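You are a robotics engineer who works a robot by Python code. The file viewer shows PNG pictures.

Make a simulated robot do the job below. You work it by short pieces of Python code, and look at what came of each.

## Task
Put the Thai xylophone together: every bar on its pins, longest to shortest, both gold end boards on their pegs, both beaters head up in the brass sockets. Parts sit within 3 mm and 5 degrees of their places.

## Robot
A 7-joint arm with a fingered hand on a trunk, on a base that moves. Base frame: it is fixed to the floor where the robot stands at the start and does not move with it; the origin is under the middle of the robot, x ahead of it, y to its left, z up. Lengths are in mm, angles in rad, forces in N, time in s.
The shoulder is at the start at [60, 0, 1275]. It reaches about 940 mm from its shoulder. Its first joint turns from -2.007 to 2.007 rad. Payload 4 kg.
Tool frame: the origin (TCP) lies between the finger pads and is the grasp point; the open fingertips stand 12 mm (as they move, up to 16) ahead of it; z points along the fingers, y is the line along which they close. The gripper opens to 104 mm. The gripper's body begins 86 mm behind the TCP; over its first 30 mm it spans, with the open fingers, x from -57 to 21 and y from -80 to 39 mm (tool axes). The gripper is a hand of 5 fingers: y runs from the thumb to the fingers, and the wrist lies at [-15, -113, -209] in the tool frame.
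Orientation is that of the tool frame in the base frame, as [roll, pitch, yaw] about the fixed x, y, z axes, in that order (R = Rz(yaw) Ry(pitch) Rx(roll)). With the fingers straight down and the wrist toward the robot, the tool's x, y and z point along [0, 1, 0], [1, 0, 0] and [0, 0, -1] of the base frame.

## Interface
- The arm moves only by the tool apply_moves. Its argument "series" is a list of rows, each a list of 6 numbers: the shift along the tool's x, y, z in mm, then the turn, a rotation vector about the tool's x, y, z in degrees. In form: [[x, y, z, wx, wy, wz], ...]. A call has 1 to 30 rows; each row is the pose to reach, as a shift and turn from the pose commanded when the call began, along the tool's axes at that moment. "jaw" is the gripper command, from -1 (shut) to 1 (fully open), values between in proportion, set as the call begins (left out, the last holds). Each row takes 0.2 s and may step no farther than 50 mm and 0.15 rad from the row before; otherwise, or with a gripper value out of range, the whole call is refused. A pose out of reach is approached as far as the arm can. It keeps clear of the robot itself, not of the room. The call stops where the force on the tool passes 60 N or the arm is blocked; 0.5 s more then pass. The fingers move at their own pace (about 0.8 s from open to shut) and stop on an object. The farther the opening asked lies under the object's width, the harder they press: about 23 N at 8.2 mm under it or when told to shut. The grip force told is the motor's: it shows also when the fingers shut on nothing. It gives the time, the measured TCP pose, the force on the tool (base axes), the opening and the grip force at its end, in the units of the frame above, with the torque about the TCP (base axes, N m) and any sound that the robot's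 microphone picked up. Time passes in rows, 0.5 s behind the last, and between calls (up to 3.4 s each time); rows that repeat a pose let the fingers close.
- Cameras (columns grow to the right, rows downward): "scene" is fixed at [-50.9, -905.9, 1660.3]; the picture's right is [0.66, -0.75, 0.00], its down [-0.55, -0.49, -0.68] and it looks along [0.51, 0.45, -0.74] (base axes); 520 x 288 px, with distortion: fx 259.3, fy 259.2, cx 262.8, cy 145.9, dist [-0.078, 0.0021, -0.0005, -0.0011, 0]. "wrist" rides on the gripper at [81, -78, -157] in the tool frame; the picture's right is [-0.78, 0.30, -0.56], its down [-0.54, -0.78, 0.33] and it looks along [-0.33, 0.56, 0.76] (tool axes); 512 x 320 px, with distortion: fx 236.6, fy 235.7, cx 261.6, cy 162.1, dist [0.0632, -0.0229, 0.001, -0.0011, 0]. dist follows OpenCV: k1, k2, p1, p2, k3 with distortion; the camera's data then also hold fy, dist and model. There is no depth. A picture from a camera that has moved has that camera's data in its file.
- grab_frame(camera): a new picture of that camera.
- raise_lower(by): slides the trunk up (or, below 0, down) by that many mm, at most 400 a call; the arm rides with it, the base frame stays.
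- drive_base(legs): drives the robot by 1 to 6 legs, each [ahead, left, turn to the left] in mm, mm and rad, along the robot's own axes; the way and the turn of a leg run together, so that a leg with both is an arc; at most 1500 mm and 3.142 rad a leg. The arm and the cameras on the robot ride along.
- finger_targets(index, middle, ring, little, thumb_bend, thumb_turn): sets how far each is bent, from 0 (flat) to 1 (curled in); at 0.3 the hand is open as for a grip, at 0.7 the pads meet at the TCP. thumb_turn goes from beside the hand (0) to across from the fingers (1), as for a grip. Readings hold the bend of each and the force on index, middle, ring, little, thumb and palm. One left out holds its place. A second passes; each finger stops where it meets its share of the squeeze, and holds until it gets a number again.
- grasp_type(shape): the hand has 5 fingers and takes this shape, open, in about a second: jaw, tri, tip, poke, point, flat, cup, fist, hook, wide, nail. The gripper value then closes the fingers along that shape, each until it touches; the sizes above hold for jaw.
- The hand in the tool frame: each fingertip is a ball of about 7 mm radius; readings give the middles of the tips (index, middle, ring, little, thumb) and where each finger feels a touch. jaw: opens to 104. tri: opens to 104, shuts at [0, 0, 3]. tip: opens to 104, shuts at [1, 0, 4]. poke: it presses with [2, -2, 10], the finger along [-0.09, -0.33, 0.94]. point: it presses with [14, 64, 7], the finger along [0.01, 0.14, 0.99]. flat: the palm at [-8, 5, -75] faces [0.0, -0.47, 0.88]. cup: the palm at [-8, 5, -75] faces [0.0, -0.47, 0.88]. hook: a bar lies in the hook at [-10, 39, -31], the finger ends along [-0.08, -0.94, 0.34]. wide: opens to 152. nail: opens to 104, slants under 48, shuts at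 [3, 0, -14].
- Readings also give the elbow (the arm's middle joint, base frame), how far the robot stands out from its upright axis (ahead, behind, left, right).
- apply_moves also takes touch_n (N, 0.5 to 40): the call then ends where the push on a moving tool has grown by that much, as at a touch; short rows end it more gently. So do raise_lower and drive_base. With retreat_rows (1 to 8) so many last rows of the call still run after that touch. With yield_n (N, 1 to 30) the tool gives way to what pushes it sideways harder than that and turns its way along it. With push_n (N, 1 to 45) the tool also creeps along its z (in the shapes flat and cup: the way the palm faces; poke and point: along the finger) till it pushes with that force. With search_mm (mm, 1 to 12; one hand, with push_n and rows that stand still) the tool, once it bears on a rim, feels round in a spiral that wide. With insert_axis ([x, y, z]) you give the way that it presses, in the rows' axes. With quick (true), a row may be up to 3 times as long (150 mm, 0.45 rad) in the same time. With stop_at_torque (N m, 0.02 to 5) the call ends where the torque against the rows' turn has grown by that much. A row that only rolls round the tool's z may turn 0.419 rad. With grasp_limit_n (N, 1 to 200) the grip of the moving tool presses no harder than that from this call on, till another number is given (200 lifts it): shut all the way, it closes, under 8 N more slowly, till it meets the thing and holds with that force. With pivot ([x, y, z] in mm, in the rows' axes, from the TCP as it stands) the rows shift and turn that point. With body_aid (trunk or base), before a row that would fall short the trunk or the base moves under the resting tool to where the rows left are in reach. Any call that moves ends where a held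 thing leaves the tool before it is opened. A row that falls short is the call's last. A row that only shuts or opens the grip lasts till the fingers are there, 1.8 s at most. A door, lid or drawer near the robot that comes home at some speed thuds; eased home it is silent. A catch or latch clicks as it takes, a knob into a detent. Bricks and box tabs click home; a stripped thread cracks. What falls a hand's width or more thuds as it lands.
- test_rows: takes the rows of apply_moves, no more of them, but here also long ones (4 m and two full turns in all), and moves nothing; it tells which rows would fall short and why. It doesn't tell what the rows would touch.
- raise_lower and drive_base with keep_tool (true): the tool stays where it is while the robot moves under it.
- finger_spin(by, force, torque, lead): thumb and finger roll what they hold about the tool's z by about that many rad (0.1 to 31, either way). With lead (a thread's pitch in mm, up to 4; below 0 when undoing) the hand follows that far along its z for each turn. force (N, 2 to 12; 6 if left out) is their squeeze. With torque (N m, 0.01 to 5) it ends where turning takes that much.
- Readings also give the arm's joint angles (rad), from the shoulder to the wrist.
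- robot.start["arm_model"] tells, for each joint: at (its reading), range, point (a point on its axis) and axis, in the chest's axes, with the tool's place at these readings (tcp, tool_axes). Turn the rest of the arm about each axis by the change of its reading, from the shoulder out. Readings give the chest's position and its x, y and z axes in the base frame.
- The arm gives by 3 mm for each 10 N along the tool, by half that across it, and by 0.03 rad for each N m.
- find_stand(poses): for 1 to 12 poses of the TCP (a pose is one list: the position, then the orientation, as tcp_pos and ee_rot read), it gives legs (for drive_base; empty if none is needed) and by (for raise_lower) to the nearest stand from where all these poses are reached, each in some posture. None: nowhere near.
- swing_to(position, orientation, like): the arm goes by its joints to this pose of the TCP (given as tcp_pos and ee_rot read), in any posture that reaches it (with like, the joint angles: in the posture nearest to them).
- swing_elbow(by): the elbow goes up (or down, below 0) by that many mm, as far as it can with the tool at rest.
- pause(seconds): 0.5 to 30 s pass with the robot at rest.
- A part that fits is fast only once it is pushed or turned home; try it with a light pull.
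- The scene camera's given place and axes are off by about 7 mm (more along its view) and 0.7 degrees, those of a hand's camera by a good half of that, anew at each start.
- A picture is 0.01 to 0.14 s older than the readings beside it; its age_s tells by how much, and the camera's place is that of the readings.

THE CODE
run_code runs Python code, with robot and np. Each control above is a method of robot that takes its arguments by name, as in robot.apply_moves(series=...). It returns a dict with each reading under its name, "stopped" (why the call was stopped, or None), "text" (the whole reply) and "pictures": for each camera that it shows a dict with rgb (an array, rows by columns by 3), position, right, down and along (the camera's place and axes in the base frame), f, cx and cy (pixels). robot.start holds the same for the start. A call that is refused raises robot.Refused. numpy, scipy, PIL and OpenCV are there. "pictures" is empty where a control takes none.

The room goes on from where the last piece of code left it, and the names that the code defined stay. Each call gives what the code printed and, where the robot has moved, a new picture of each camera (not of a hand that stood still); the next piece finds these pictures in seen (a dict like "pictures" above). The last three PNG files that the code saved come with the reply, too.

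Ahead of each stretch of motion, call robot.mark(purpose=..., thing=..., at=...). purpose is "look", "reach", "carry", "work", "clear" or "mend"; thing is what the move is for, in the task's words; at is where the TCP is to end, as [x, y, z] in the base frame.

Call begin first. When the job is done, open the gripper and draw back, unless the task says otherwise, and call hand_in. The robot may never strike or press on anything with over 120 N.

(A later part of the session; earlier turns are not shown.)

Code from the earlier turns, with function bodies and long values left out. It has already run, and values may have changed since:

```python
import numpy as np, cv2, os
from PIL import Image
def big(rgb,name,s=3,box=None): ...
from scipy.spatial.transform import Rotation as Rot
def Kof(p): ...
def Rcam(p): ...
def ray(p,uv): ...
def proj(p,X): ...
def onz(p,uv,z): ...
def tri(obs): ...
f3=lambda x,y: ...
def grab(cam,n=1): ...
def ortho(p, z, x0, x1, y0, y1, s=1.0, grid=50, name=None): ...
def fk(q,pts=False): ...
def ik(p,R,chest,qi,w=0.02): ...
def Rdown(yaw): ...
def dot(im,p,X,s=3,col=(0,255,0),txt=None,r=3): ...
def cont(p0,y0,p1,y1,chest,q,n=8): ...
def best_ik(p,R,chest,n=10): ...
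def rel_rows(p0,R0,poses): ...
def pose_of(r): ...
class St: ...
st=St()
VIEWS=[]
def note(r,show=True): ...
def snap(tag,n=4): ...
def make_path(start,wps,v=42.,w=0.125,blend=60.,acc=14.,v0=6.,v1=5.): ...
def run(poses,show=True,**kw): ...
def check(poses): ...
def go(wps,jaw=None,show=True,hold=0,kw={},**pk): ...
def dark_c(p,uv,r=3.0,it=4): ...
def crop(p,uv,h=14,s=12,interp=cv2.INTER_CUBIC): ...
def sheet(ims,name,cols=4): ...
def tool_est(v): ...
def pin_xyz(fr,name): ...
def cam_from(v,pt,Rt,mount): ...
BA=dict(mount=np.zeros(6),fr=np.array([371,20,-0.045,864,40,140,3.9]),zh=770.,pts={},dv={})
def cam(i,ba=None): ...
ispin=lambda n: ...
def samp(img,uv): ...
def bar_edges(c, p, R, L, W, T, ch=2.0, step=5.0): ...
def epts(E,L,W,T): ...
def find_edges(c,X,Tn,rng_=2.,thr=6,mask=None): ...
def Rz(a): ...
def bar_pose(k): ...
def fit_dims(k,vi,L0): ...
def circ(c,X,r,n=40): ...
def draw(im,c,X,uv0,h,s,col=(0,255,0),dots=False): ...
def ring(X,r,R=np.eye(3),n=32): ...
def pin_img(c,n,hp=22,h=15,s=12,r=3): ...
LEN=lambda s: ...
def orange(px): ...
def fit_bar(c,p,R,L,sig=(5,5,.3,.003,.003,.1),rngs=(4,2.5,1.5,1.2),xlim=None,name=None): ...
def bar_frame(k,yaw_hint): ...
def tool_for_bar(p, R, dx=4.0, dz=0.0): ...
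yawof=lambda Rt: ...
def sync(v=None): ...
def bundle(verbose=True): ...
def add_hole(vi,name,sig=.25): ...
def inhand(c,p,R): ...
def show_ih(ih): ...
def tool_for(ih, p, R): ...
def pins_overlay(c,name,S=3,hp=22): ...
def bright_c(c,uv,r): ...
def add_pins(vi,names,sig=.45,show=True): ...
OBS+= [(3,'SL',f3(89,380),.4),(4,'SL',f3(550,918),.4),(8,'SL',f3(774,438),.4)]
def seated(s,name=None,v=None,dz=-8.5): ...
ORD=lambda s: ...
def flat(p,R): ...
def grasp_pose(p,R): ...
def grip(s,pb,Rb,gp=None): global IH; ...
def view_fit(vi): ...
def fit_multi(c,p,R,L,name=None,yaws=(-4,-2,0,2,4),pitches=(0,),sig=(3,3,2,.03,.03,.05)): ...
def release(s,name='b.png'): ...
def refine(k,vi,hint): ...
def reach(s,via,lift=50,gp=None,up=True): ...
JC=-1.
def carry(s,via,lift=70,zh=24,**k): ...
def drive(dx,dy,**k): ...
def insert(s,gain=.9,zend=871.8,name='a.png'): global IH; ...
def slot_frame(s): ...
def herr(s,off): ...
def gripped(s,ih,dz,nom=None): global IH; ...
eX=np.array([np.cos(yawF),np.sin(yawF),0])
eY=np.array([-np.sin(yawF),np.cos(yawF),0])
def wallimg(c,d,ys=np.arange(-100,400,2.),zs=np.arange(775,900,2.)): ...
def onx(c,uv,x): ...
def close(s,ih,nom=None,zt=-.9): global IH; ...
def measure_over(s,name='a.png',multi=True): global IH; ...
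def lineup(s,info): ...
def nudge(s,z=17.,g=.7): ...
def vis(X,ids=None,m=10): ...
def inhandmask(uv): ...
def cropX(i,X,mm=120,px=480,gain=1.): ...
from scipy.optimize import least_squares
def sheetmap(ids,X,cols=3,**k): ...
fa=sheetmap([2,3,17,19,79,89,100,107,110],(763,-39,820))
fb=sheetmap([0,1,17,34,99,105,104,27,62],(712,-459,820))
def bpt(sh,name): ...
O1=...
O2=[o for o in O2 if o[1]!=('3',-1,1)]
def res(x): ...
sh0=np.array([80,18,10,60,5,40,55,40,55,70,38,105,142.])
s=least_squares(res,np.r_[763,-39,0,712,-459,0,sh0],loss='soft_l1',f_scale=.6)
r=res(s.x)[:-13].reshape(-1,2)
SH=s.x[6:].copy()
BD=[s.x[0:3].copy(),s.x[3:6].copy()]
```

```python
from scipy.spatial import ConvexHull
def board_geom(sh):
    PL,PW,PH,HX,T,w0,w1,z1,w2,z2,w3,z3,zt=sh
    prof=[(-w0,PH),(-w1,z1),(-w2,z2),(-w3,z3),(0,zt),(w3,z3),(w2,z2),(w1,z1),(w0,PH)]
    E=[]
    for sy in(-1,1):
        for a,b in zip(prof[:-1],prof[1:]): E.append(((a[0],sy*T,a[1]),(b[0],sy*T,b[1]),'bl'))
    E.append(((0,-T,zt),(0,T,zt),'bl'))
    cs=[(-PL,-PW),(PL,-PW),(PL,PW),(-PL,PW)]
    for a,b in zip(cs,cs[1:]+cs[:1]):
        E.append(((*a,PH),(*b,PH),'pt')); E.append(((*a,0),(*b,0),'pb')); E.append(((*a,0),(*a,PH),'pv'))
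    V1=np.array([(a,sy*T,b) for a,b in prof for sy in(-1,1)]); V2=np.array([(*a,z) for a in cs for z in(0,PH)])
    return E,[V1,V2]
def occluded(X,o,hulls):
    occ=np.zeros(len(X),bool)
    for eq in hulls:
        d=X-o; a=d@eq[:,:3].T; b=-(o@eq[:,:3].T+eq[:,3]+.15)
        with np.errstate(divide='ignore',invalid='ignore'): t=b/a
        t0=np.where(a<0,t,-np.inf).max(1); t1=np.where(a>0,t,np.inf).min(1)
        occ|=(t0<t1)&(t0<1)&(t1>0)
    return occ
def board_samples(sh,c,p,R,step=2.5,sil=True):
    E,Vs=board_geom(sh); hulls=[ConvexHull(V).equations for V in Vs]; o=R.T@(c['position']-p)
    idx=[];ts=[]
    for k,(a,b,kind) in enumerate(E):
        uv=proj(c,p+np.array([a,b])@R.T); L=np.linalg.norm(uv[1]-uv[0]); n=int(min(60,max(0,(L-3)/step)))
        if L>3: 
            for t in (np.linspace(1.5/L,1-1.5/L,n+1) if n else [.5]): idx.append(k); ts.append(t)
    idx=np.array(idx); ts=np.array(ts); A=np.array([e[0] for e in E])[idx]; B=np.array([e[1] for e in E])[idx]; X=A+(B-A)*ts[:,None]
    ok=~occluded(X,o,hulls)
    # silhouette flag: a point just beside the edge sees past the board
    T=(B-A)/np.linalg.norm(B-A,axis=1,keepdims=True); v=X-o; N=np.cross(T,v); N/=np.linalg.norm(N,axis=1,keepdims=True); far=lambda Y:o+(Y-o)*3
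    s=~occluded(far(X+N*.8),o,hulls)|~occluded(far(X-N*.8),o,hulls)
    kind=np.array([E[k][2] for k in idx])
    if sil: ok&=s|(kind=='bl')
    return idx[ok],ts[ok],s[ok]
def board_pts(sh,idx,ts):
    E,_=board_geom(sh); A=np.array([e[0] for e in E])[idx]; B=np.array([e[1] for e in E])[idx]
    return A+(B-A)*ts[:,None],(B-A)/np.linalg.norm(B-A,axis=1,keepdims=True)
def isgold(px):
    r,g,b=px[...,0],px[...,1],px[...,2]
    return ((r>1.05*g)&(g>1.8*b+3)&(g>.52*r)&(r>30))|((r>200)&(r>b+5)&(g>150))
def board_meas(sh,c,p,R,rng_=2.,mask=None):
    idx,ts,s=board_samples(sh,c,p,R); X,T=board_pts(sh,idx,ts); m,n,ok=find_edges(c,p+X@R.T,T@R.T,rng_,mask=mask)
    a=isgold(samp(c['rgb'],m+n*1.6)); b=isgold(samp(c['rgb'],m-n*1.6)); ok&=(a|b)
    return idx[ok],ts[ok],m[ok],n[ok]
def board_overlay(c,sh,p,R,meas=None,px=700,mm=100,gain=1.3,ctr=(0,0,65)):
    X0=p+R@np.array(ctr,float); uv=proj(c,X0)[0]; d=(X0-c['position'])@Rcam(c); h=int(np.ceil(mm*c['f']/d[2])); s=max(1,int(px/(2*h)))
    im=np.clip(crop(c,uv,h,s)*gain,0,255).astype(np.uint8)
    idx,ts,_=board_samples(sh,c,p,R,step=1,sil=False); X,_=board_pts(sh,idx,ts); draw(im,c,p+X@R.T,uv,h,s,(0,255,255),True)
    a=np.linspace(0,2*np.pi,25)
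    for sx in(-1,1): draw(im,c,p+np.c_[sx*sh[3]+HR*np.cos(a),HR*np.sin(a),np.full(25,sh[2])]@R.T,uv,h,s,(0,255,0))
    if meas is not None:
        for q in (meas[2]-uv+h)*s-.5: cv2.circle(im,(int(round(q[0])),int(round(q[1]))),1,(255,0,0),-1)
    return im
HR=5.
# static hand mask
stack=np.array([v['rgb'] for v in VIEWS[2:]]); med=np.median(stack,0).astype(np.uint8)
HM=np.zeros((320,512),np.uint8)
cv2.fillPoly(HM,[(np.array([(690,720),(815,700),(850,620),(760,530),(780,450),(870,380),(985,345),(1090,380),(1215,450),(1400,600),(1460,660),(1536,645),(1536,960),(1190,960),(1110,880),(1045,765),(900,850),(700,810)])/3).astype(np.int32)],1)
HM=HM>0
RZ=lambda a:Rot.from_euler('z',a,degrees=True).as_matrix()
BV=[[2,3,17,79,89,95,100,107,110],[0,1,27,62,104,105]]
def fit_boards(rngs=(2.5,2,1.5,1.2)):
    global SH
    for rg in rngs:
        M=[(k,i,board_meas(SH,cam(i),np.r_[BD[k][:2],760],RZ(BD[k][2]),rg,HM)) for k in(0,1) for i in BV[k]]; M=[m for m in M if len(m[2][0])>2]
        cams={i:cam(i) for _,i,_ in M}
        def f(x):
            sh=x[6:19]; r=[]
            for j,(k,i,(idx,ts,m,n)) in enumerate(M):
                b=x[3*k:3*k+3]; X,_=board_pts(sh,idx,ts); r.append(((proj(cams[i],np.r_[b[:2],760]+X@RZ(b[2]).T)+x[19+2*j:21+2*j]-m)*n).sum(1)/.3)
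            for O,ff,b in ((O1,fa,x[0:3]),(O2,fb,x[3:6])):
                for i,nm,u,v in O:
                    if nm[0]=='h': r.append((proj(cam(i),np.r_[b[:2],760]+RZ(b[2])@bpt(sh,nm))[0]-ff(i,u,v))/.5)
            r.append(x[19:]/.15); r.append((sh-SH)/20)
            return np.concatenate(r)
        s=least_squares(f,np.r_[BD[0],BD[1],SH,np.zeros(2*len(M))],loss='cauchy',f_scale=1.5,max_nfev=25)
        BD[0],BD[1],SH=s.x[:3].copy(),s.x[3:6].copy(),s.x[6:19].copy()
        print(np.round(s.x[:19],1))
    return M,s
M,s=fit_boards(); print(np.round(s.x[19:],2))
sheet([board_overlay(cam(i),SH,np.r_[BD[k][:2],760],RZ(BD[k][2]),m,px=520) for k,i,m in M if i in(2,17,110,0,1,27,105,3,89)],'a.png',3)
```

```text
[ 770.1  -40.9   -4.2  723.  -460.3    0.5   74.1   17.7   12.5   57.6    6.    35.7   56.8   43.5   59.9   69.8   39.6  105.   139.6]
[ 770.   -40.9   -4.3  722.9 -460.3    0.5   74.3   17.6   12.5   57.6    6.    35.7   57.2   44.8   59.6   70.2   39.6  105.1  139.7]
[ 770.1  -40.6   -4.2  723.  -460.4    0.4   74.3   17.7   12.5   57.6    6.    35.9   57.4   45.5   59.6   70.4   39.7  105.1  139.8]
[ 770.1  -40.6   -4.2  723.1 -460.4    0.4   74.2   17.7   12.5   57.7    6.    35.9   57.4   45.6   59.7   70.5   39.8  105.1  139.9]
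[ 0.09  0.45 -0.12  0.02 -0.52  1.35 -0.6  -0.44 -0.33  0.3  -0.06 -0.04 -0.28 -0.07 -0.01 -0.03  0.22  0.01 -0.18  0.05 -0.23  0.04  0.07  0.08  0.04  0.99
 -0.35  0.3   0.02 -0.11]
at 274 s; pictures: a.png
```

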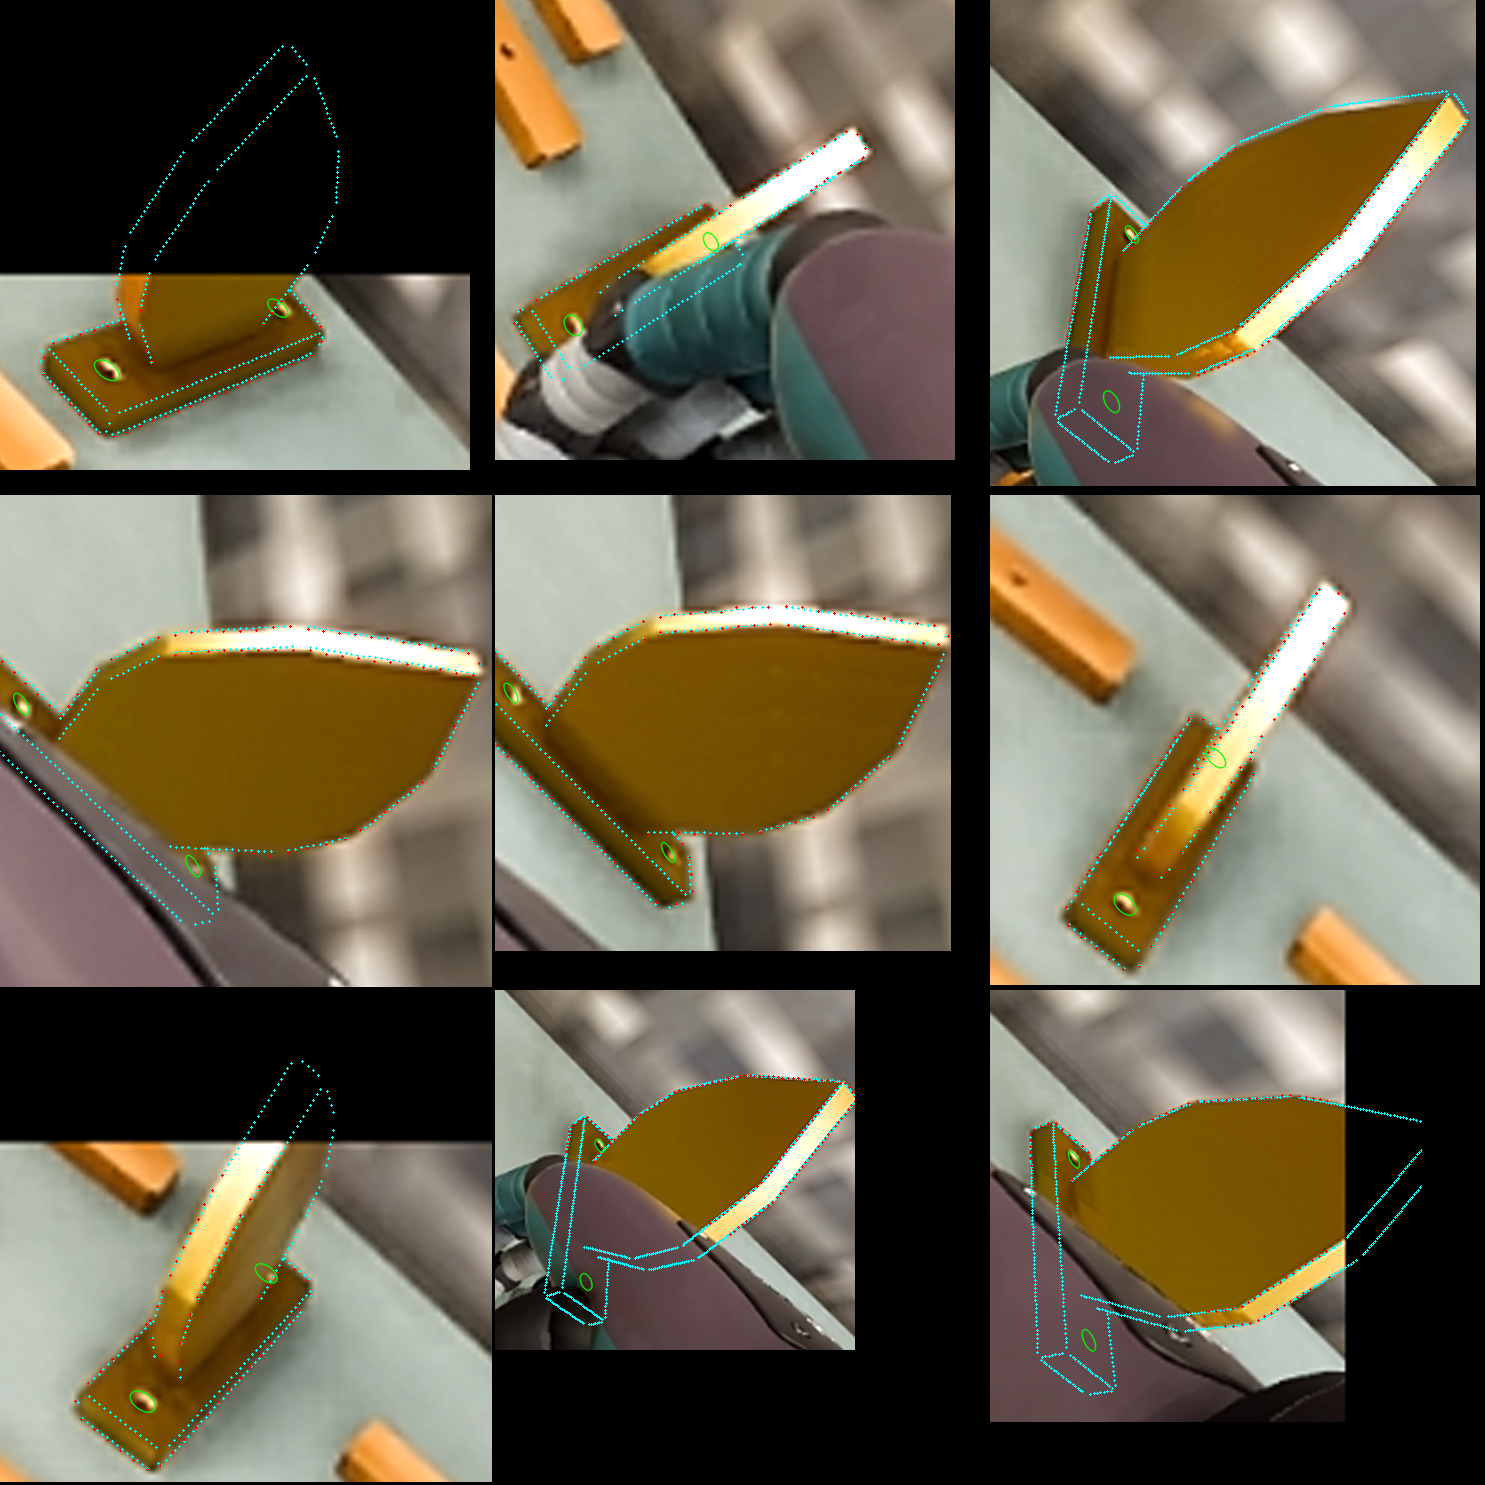

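```python
print(sorted(set(o[0] for o in OBS))); print({k:np.round(v,1) for k,v in BA['pts'].items() if k[0]!='b'}, BA['fr'],BA['zh'])
PG={'Ln':np.array([310,82,865.]),'Lf':np.array([428,77,865.]),'Rn':np.array([283,-590,865.]),'Rf':np.array([398,-594,865.])}
for n,X in PG.items():
    L=[a for a in vis(X,m=4) if not HM[int(a[1][1]),int(a[1][0])]]
    print(n,[(a[0],int(a[2])) for a in L])
sheet([cropX(i,PG['Ln']-[0,0,8],mm=22,px=280,gain=1.2)[0] for i in (3,4,8,9,13,15,19,20,24,29)]+[cropX(i,PG['Lf']-[0,0,8],mm=22,px=280,gain=1.2)[0] for i in (3,4,13,15,19,20,24,29,37,44)],'a.png',5)
sheet([cropX(i,PG['Rn']-[0,0,8],mm=22,px=280,gain=1.2)[0] for i in (0,1,2,89,95,99,102,107,108,110)]+[cropX(i,PG['Rf']-[0,0,8],mm=22,px=280,gain=1.2)[0] for i in (0,1,2,89,95,99,102,107,108,110)],'b.png',5)
```

```text
[0, 1, 2, 3, 4, 5, 6, 8, 13, 14, 19, 24, 29, 37, 38, 41, 44, 45, 46, 47, 51, 52, 53, 58, 59, 60, 65, 66, 67, 71, 72, 73, 77, 78, 79, 89, 90, 91, 92, 93, 94, 95, 99, 100, 101, 102, 107, 108, 109]
{'SL': array([372.7, 138.2, 815.4])} [367.85  23.78  -0.04 868.55  40.   139.87   3.93] 773.5186501764116
Ln [(8, 230), (9, 207), (10, 207), (13, 264), (14, 256), (15, 246), (16, 245), (19, 289), (20, 280), (21, 280), (24, 321), (25, 311), (26, 311), (29, 353), (30, 346), (31, 346), (37, 387), (38, 381), (39, 381), (40, 381), (44, 423), (45, 417), (46, 419), (47, 418), (48, 419), (51, 460), (52, 459), (53, 453), (54, 453), (58, 497), (59, 497), (65, 540), (66, 536), (81, 392)]
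Lf [(3, 303), (4, 341), (29, 379), (30, 371), (31, 371), (37, 410), (38, 403), (39, 403), (40, 403), (41, 674), (44, 443), (45, 437), (46, 444), (47, 441), (48, 442), (51, 479), (52, 479), (53, 473), (54, 474), (58, 514), (59, 516), (60, 511), (61, 512), (65, 554), (66, 550), (67, 545), (68, 545), (71, 588), (72, 586), (73, 581), (74, 582), (77, 625), (78, 624), (79, 620), (80, 621), (81, 400), (89, 660), (90, 659), (91, 657), (92, 659), (93, 659), (94, 660), (95, 656), (96, 657), (99, 699), (100, 703), (101, 705), (102, 702), (103, 703), (107, 738), (108, 736), (109, 733), (110, 732)]
Rn [(0, 453), (1, 402), (99, 189), (100, 182), (101, 180), (102, 165), (103, 165), (107, 194), (108, 186), (109, 172), (110, 173)]
Rf [(0, 512), (1, 449), (2, 472), (107, 230), (108, 224)]
at 274 s; pictures: a.png, b.png
```

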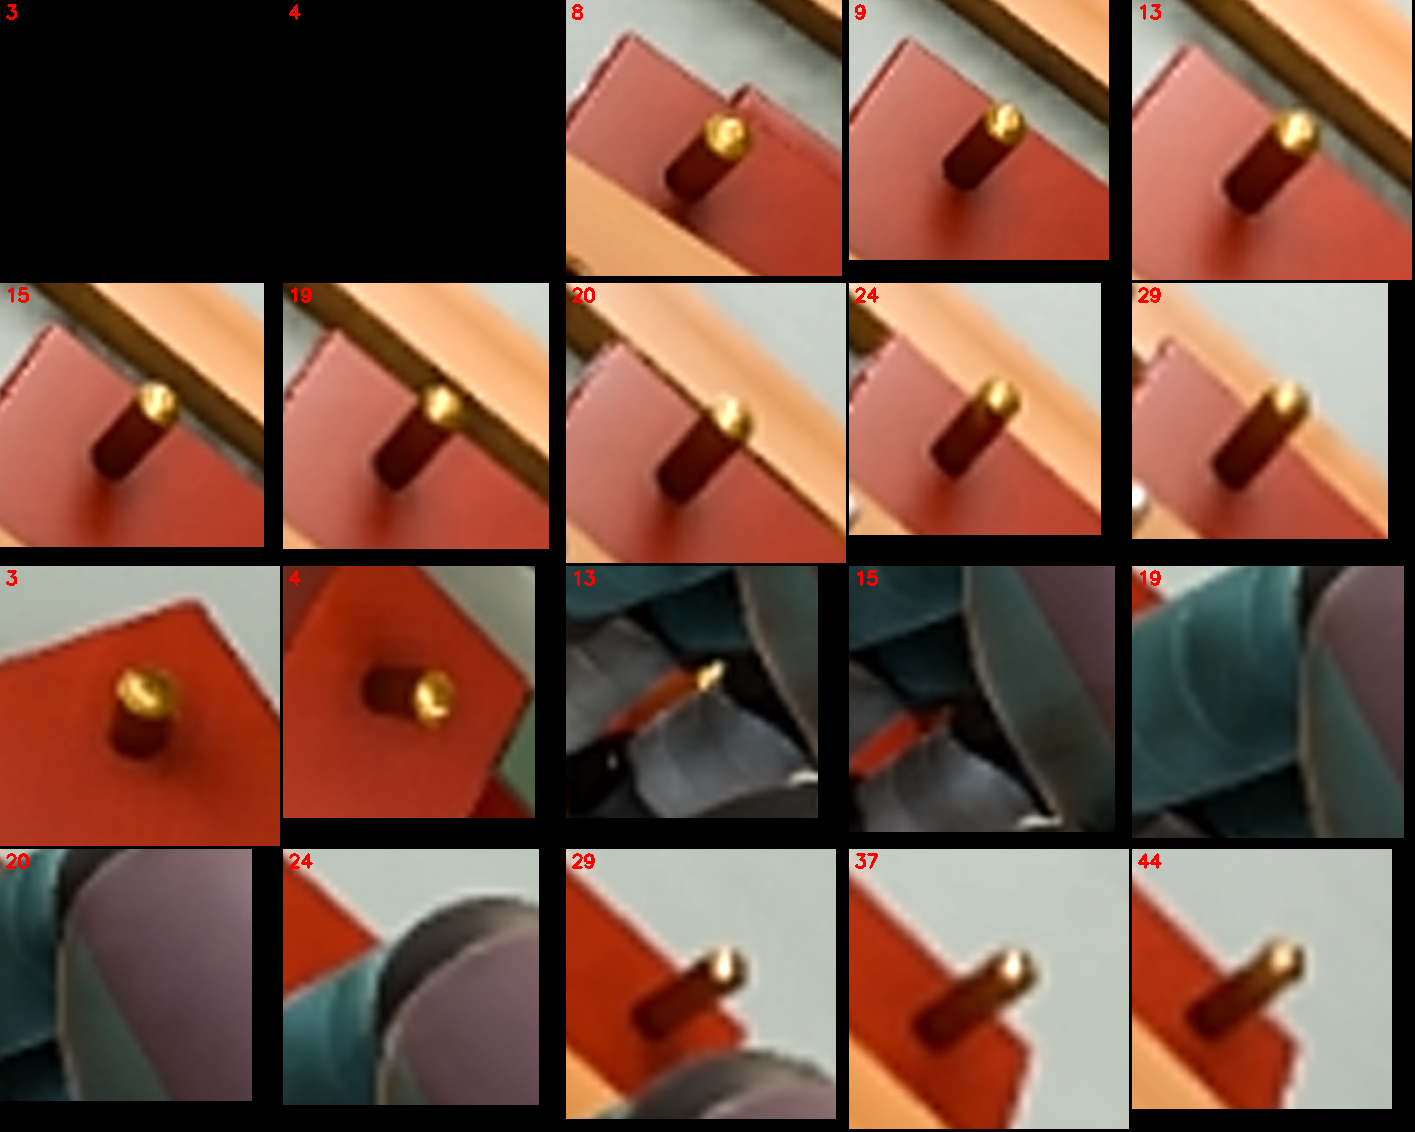

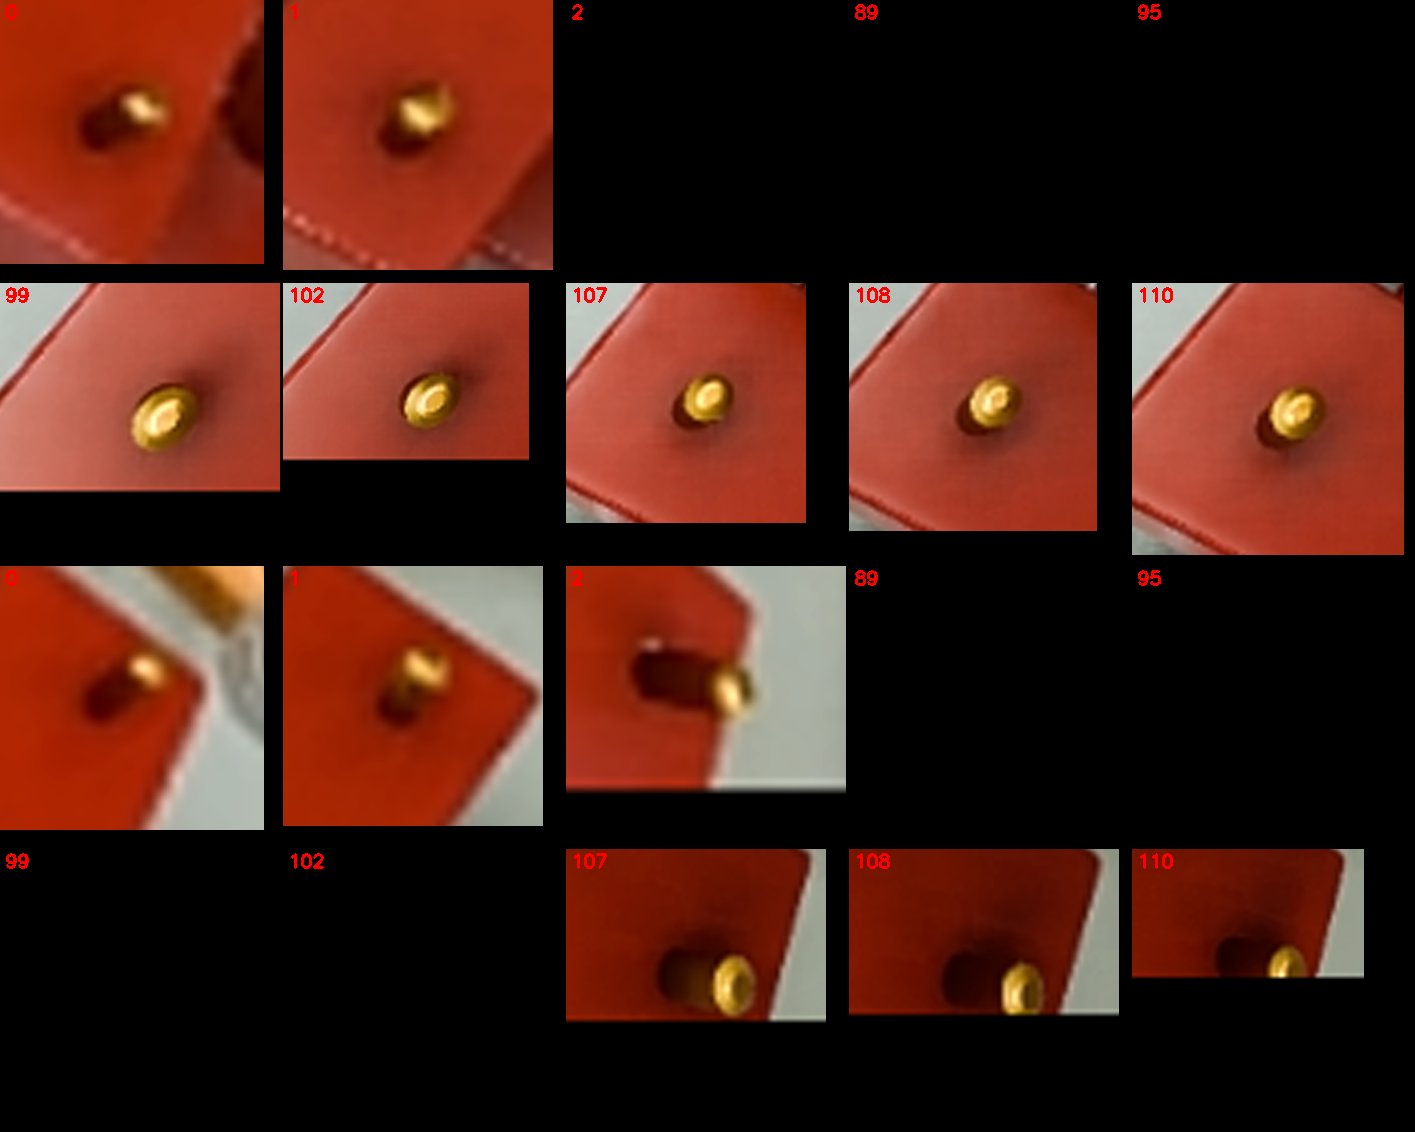

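```python
def sheetmap2(items,cols,**k):
    cs=[cropX(i,X,**k) for i,X in items]; H=max(c[0].shape[0] for c in cs)+3; W=max(c[0].shape[1] for c in cs)+3
    def f(x,y):
        k=int(x//W)+cols*int(y//H); _,uv,h,s=cs[k]
        return items[k][0],uv-h+(np.array([x-(k%cols)*W,y-(k//cols)*H])+.5)/s
    return f
d8=np.array([0,0,8])
ga=sheetmap2([(i,PG['Ln']-d8) for i in (3,4,8,9,13,15,19,20,24,29)]+[(i,PG['Lf']-d8) for i in (3,4,13,15,19,20,24,29,37,44)],5,mm=22,px=280)
gb=sheetmap2([(i,PG['Rn']-d8) for i in (0,1,2,89,95,99,102,107,108,110)]+[(i,PG['Rf']-d8) for i in (0,1,2,89,95,99,102,107,108,110)],5,mm=22,px=280)
PO={'Ln':[ga(*a) for a in[(728,134),(1004,122),(1297,131),(158,403),(443,404),(730,414),(1001,395),(1287,400)]],
'Lf':[ga(*a) for a in[(146,691),(432,697),(725,967),(1014,969),(1283,961)]],
'Rn':[gb(*a) for a in[(143,107),(426,110),(163,418),(431,399),(708,398),(995,401),(1297,412)]],
'Rf':[gb(*a) for a in[(147,669),(426,667),(732,690),(734,986),(1022,990)]]}
PB={'Ln':[ga(*a) for a in[(684,182),(962,172),(1243,195),(112,461),(393,470),(676,485),(950,460),(1231,472)]],
'Lf':[ga(*a) for a in[(137,736),(381,689),(652,1020),(931,1031),(1205,1020)]],
'Rn':[gb(*a) for a in[(97,130),(400,135),(691,410),(976,416),(1277,429)]],
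'Rf':[gb(*a) for a in[(101,703),(398,705),(652,675),(678,975),(963,977)]]}
fr=BA['fr']; o0=np.r_[fr[:2],0]
for n in PO:
    X,e=tri([(cam(i),uv) for i,uv in PO[n]]); Xb,eb=tri([(cam(i),uv) for i,uv in PB[n]])
    print(n,np.round(X,1),np.round(e,1),'frame',np.round([(X-o0)@eX,(X-o0)@eY],1),'base',np.round(Xb,1),np.round(eb,1))
    PG[n]=X
print(eX,eY)
```

```text
Ln [312.2  81.8 862.4] [0.4 0.4 0.2 0.5 0.3 0.7 0.5 0.3] frame [-58.   55.7] base [312.6  80.7 845.1] [0.4 0.6 0.7 0.8 0.2 0.6 0.3 0.1]
Lf [427.8  76.3 862.7] [0.5 0.6 0.1 0.2 0.5] frame [57.8 55. ] base [428.   76.  845.7] [0.4 0.3 0.3 0.3 0.4]
Rn [ 285.5 -588.3  862.2] [0.1 0.4 0.5 1.4 0.4 0.5 0.8] frame [ -57.1 -615. ] base [ 285.6 -588.6  844. ] [0.2 0.7 0.5 1.1 0.7]
Rf [ 401.2 -593.   862.7] [0.2 0.1 0.4 0.8 0.3] frame [  58.7 -614.9] base [ 401.1 -593.1  845.8] [0.1 0.1 0.4 0.5 0.1]
[ 1.   -0.04  0.  ] [0.04 1.   0.  ]
at 274 s; pictures: none, as the robot has not moved
```

```python
SH=np.array([74.5,17.8,12.2,58,6,36,57.4,45.5,59.8,70.3,39.8,105,140.])
def fit_board(c,p,R,sig=(3,3,3,.05,.05,.08),rngs=(3,2,1.5,1.2),mask=None,holes=(),prior=None):
    p0,R0=prior or (p,R); mask=HM if mask is None else mask
    x=np.r_[p-p0,Rot.from_matrix(R0.T@R).as_rotvec()]
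    pose=lambda x:(p0+x[:3],R0@Rot.from_rotvec(x[3:]).as_matrix())
    for rg in rngs:
        m=board_meas(SH,c,*pose(x),rg,mask); X,_=board_pts(SH,m[0],m[1])
        def f(x):
            pp,RR=pose(x); r=[((proj(c,pp+X@RR.T)-m[2])*m[3]).sum(1)/.4,x/np.array(sig)]
            for sx,uv in holes: r.append((proj(c,pp+RR@np.array([sx*SH[3],0,SH[2]]))[0]-uv)/.25)
            return np.concatenate(r)
        s=least_squares(f,x,loss='cauchy',f_scale=1.5,x_scale=[1,1,1,.01,.01,.01]); x=s.x
    e=np.abs(s.fun[:len(X)])*.4; sd=np.sqrt(np.diag(np.linalg.pinv(s.jac.T@s.jac)))
    return (*pose(x),dict(n=len(e),inl=int((e<.5).sum()),med=round(float(np.median(e)),2),sd=np.round(sd*[1,1,1,57.3,57.3,57.3],2),m=m))
def eul(R): return np.round(Rot.from_matrix(R).as_euler('xyz',degrees=True),2)
sync()
print(st.cmd[0],yawof(st.cmd[1]),np.array(st.r['fingertips']))
b=BD[0]; Rg=Rdown(90+b[2]+4); pg=np.r_[b[:2],760+100]+RZ(b[2])@np.array([-3,0,0])
p0=st.cmd[0]
wps=[(p0+[0,0,85],st.cmd[1],50),(pg+[0,0,100],Rg,55),(pg,Rg)]
poses=make_path(st.cmd,wps); print(len(poses),check(poses))
robot.mark(purpose='reach',thing='gold end board',at=[float(a) for a in pg])
r=go(wps)
v=snap('atB1'); c=cam(v['id'])
pp,RR,info=fit_board(c,np.r_[b[:2],760],RZ(b[2]),sig=(3,3,.5,.003,.003,.05)); print(pp,eul(RR),{k:info[k] for k in info if k!='m'})
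print('ih',inhand(c,pp,RR)[0],eul(inhand(c,pp,RR)[1]))
Image.fromarray(board_overlay(c,SH,pp,RR,info['m'],px=1000,mm=110)).save('a.png')
```

```text
[ 342.13 -533.71  872.7 ] 94.02121477626744 [[  6.8  32.3   4. ]
 [-10.6  32.6   4.1]
 [-26.8  31.6  -0.2]
 [-42.1  35.1 -12.1]
 [  0.3 -33.2   3.5]]
23 every row is in reach
fingertips at the last pose, as now bent (base frame): [[761.0, -8.0, 852.0], [778.0, -7.0, 852.0], [794.0, -8.0, 856.0], [809.0, -5.0, 868.0], [767.0, -73.0, 854.0]]
t 279.9 tcp [768.  -40.3 856.4] rot [-3.138, -0.006, -3.14] F [-0.7, -0.3, -0.5] T [0.0, 0.01, 0.06] w 49.9 gf 0.1 stop None
   q [0.291, 1.588, 0.745, 0.887, -0.164, 0.85, -1.681] elbow [520.8, -269.1, 1269.4] ff [0.0, 0.1, 0.0, 0.0, 0.1, 0.0] chest [128.1, -172.1, 1278.1]
    ["joints allow a turn about the tool's z of: [1.745, -0.698]"]
[770.04 -41.2  759.38] [ 0.01  0.09 -4.39] {'n': 148, 'inl': 141, 'med': 0.08, 'sd': array([0.09, 0.22, 0.79, 0.09, 0.12, 0.11])}
ih [-3.03  1.14 97.04] [-179.77    0.25 -175.55]
at 280 s; pictures: scene, wrist, a.png
```

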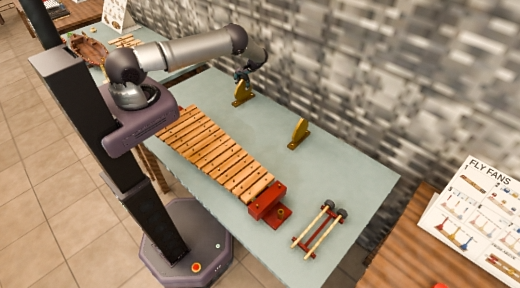

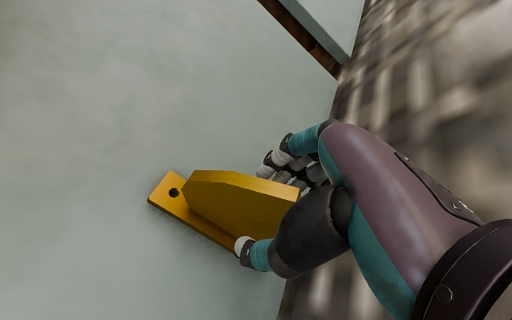

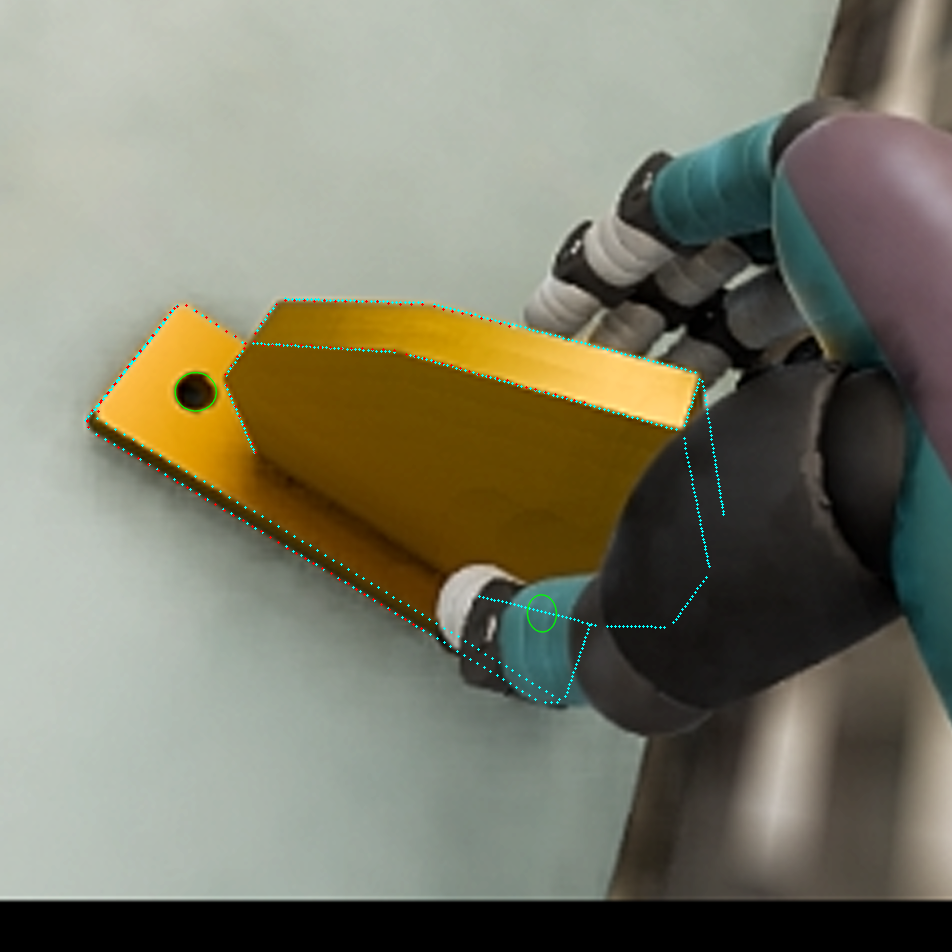

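```python
r=note(robot.apply_moves(series=[[0]*6]*5,jaw=JC))
print(np.array(r['fingertips']))
v=snap('gripB1'); c=cam(v['id']); sync()
# mask for the closed hand
HMc=np.zeros((320,512),np.uint8)
big(v['rgb'],'w.png',3)
pp,RR,info=fit_board(c,pp,RR,sig=(3,3,1.5,.03,.03,.08),rngs=(5,4,3,2,1.5,1.2)); print(pp,eul(RR),{k:info[k] for k in info if k!='m'})
IH=inhand(c,pp,RR); print('ih',IH[0],eul(IH[1]))
Image.fromarray(board_overlay(c,SH,pp,RR,info['m'],px=1000,mm=110)).save('a.png')
```

```text
t 282.3 tcp [768.5 -43.  856.1] rot [-3.138, -0.007, 3.141] F [0.0, -0.4, 0.7] T [0.0, 0.0, 0.0] w 0.1 gf 23.6 stop None
   q [0.291, 1.59, 0.747, 0.883, -0.164, 0.852, -1.682] elbow [522.4, -267.7, 1268.6] ff [16.5, 4.5, 2.3, 0.0, 23.5, 0.0] chest [128.1, -172.1, 1278.1]
    ['mean force: [0.11, 0.0, 0.1]', 'touch: [[7.1, 3.2, 4.6], [-10.1, 1.6, 2.7], [-27.9, -2.9, 0.6], -, [2.1, -9.4, 2.2]]', "joints allow a turn about the tool's z of: [1.745, -0.698]"]
[[  5.9   8.2   4.7]
 [-10.6   5.5   3.6]
 [-27.7   1.7   0. ]
 [-42.7   2.  -11.6]
 [  3.6 -14.    2.7]]
[768.47 -48.67 759.24] [ -1.34   0.31 -11.1 ] {'n': 148, 'inl': 144, 'med': 0.15, 'sd': array([0.13, 0.23, 0.81, 0.12, 0.19, 0.08])}
ih [-0.65 -5.49 96.85] [ 178.89   -0.02 -168.88]
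at 282 s; pictures: scene, wrist, w.png, a.png
```

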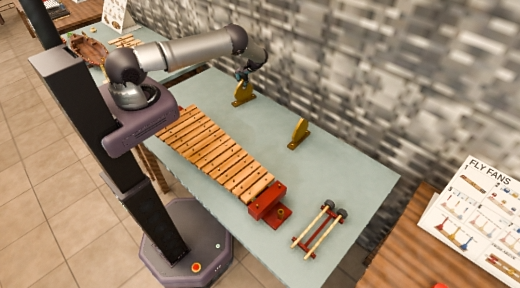

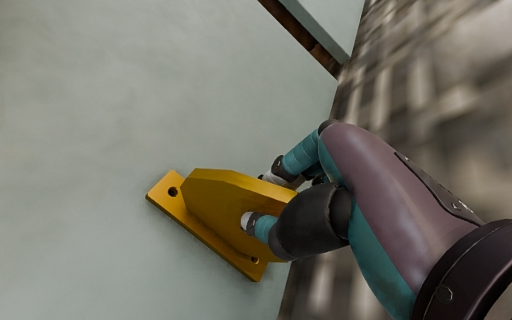

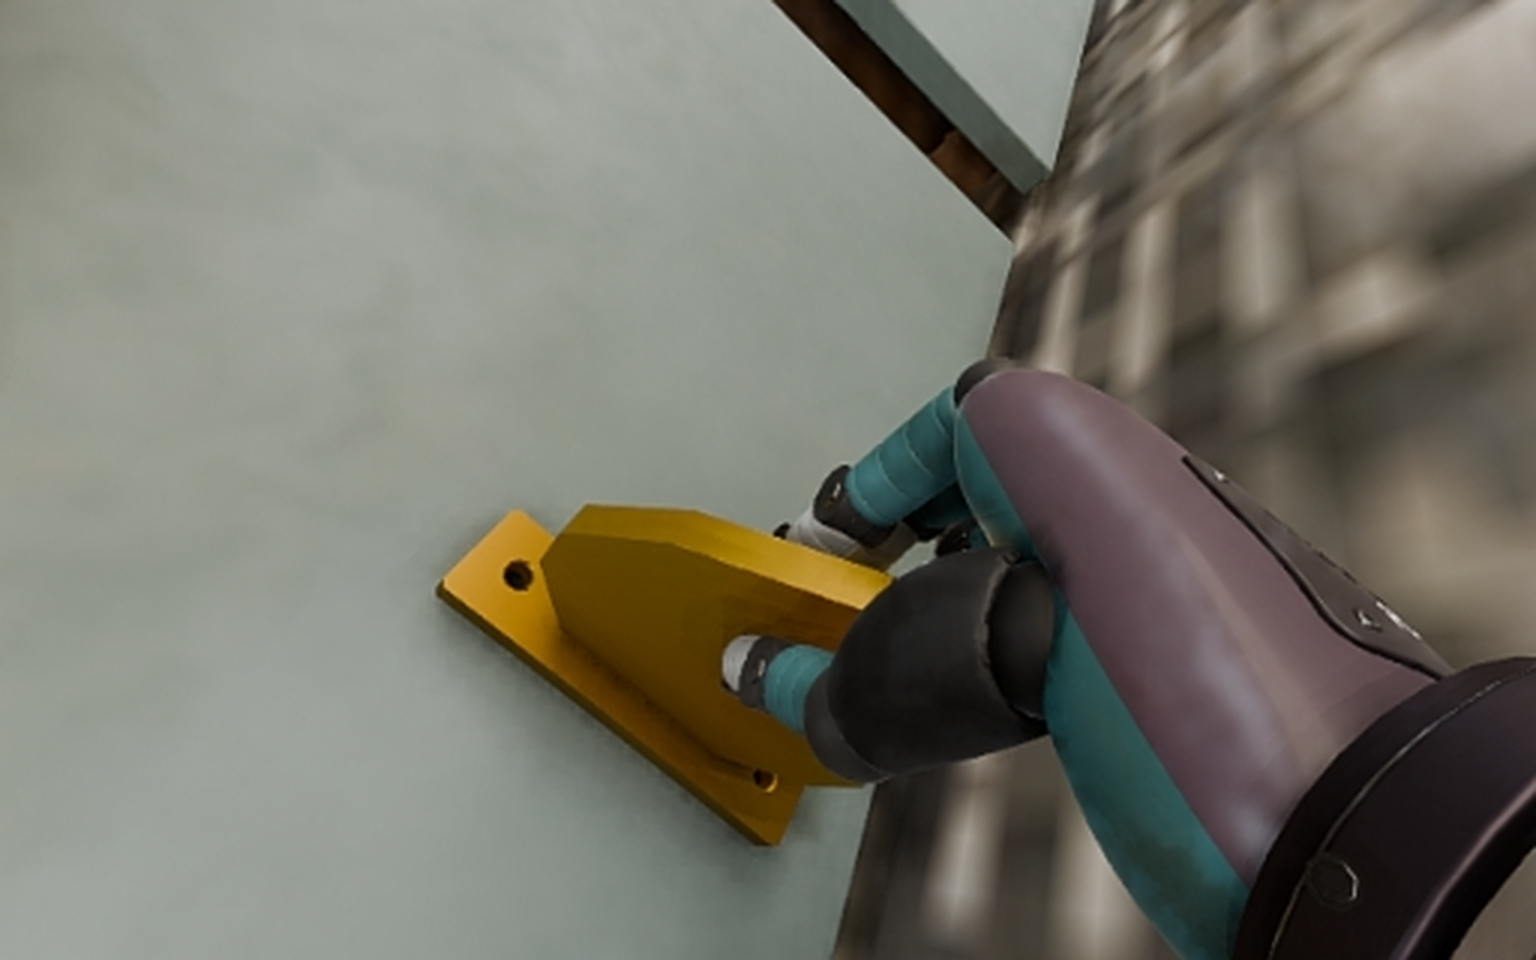

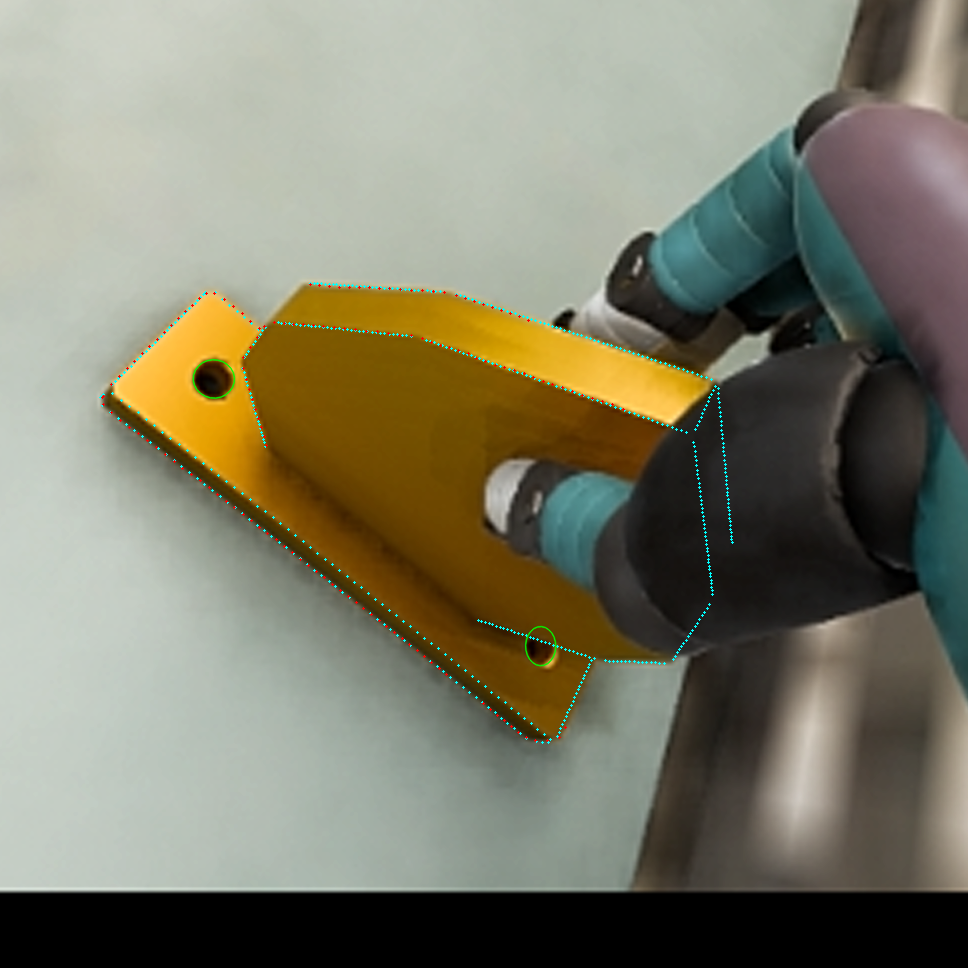

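```python
HMc=np.zeros((320,512),np.uint8)
cv2.fillPoly(HMc,[(np.array([(712,630),(830,640),(885,578),(765,535),(830,455),(950,380),(985,345),(1090,380),(1215,450),(1400,600),(1460,660),(1536,645),(1536,960),(1190,960),(1110,880),(1045,765),(870,795),(795,745),(712,700)])/3).astype(np.int32)],1); HMc=HMc>0
# refine shape with the close view of the standing board and the held one
def refine_shape(items):
    global SH
    for rg in(1.5,1.2):
        M=[board_meas(SH,cam(i),p,R,rg,mk) for i,p,R,mk,flat in items]; cs=[cam(it[0]) for it in items]
        def pose(x,k):
            i,p,R,mk,flat=items[k]; d=x[13+6*k:19+6*k]; return p+d[:3],R@Rot.from_rotvec(d[3:]).as_matrix()
        def f(x):
            r=[(x[:13]-SH)/np.array([1,1,.3,.01,.3,2,1,2,1,1,1,1,1])]
            for k,m in enumerate(M):
                p,R=pose(x,k); X,_=board_pts(x[:13],m[0],m[1]); r.append(((proj(cs[k],p+X@R.T)-m[2])*m[3]).sum(1)/.3)
                r.append(x[13+6*k:19+6*k]/([3,3,.1,.001,.001,.05] if items[k][4] else [3,3,.4,.03,.03,.05]))
            return np.concatenate(r)
        s=least_squares(f,np.r_[SH,np.zeros(6*len(items))],loss='cauchy',f_scale=1.5,x_scale='jac'); SH=s.x[:13].copy()
        items=[(it[0],*pose(s.x,k),it[3],it[4]) for k,it in enumerate(items)]
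    print(np.round(SH,2)); return items
its=refine_shape([(111,np.array([770.04,-41.2,760]),RZ(-4.39),HM,True),(112,np.r_[pp[:2],760.3],RR,HMc,False),(27,np.r_[BD[1][:2],760],RZ(BD[1][2]),HM,True),(110,np.r_[BD[0][:2],760],RZ(BD[0][2]),HM,True),(1,np.r_[BD[1][:2],760],RZ(BD[1][2]),HM,True)])
for it in its: print(it[0],it[1],eul(it[2]))
pp,RR,info=fit_board(c,its[1][1],its[1][2],sig=(3,3,1.5,.03,.03,.08),rngs=(1.5,1.2),mask=HMc); print(pp,eul(RR),{k:info[k] for k in info if k!='m'})
IH=inhand(c,pp,RR); print('ih',IH[0],eul(IH[1]))
def seatB(side,z=845.6):
    a,b=PG[side+'n'],PG[side+'f']; return np.r_[(a+b)[:2]/2,z],RZ(-2.36)
ps,Rs=seatB('L'); pt,Rt=tool_for(IH,ps+[0,0,27],Rs); print(pt,yawof(Rt))
p0=st.cmd[0]
wps=[(p0+[-10,0,145],st.cmd[1],80),(pt+[0,0,32],Rt,30),(pt,Rt)]
poses=make_path(st.cmd,wps,v=34,w=.11,acc=8); print(len(poses),check(poses)); print(np.round([a[0]+a[1]@IH[0] for a in poses]))
robot.mark(purpose='carry',thing='gold end board',at=[float(a) for a in pt-[0,0,27]])
r=go(wps,v=34,w=.11,acc=8)
v=snap('overB1'); c=cam(v['id']); print(v['id'])
pe,Re=c['tool'][0]+c['tool'][1]@IH[0],c['tool'][1]@IH[1]
pp,RR,info=fit_board(c,pe,Re,sig=(3,3,2,.04,.04,.05),rngs=(4,3,2,1.5,1.2),mask=HMc); print(pp,eul(RR),{k:info[k] for k in info if k!='m'})
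print('ih',inhand(c,pp,RR)[0],eul(inhand(c,pp,RR)[1]),'target',ps)
Image.fromarray(board_overlay(c,SH,pp,RR,info['m'],px=1000,mm=110)).save('a.png')
```

```text
[ 75.04  17.86  12.35  58.     5.86  35.99  57.85  45.45  60.08  69.95  40.16 104.78 139.98]
111 [770.49 -41.33 759.91] [ 0.07 -0.05 -4.38]
112 [768.97 -48.6  758.91] [ -1.31   0.05 -11.11]
27 [ 722.28 -460.25  760.16] [-0.24  0.02  0.18]
110 [771.18 -39.75 760.05] [-0.02  0.01 -4.05]
1 [ 722.82 -459.87  759.99] [0.02 0.02 0.63]
[768.98 -48.57 758.79] [ -1.34   0.08 -11.1 ] {'n': 177, 'inl': 174, 'med': 0.07, 'sd': array([0.12, 0.1 , 0.35, 0.07, 0.14, 0.07])}
ih [-1.16 -5.4  97.29] [ 178.89    0.21 -168.88]
[368.31  82.34 969.98] 98.76618201290071
21 every row is in reach
fingertips at the last pose, as now bent (base frame): [[360.0, 94.0, 965.0], [377.0, 93.0, 967.0], [395.0, 93.0, 970.0], [409.0, 94.0, 982.0], [366.0, 72.0, 966.0]]
[[768. -49. 768.]
 [767. -49. 785.]
 [765. -49. 810.]
 [763. -48. 840.]
 [754. -46. 866.]
 [740. -42. 885.]
 [720. -36. 898.]
 [694. -27. 903.]
 [663. -17. 904.]
 [632.  -7. 904.]
 [601.   3. 904.]
 [570.  13. 904.]
 [539.  24. 904.]
 [508.  34. 904.]
 [477.  44. 904.]
 [445.  54. 904.]
 [414.  65. 905.]
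 [387.  74. 903.]
 [374.  78. 893.]
 [370.  79. 881.]
 [370.  79. 873.]]
t 286.9 tcp [367.3  86.8 970.2] rot [3.125, -0.001, -2.99] F [-0.1, 0.1, -0.5] T [-0.02, 0.02, 0.04] w 0.1 gf 22.6 stop None
   q [0.171, 1.031, 0.777, 2.33, -0.099, -0.155, -1.351] elbow [481.9, -223.1, 1457.5] ff [15.0, 5.0, 3.2, 0.8, 24.0, 0.2] chest [125.8, -172.9, 1278.0]
    ['touch: [[6.0, 3.6, 5.3], [-9.9, 0.6, 4.4], [-27.0, -1.0, 0.4], [-38.4, -3.3, -10.0], [0.2, -10.1, 2.6]]', "joints allow a turn about the tool's z of: [0.524, -3.491]"]
113
[368.62  86.53 873.85] [1.87 1.06 1.93] {'n': 169, 'inl': 138, 'med': 0.18, 'sd': array([0.09, 0.13, 0.39, 0.07, 0.16, 0.09])}
ih [-1.12 -1.73 97.22] [-179.2    -0.9  -173.19] target [370.    79.08 845.6 ]
at 287 s; pictures: scene, wrist, a.png
```

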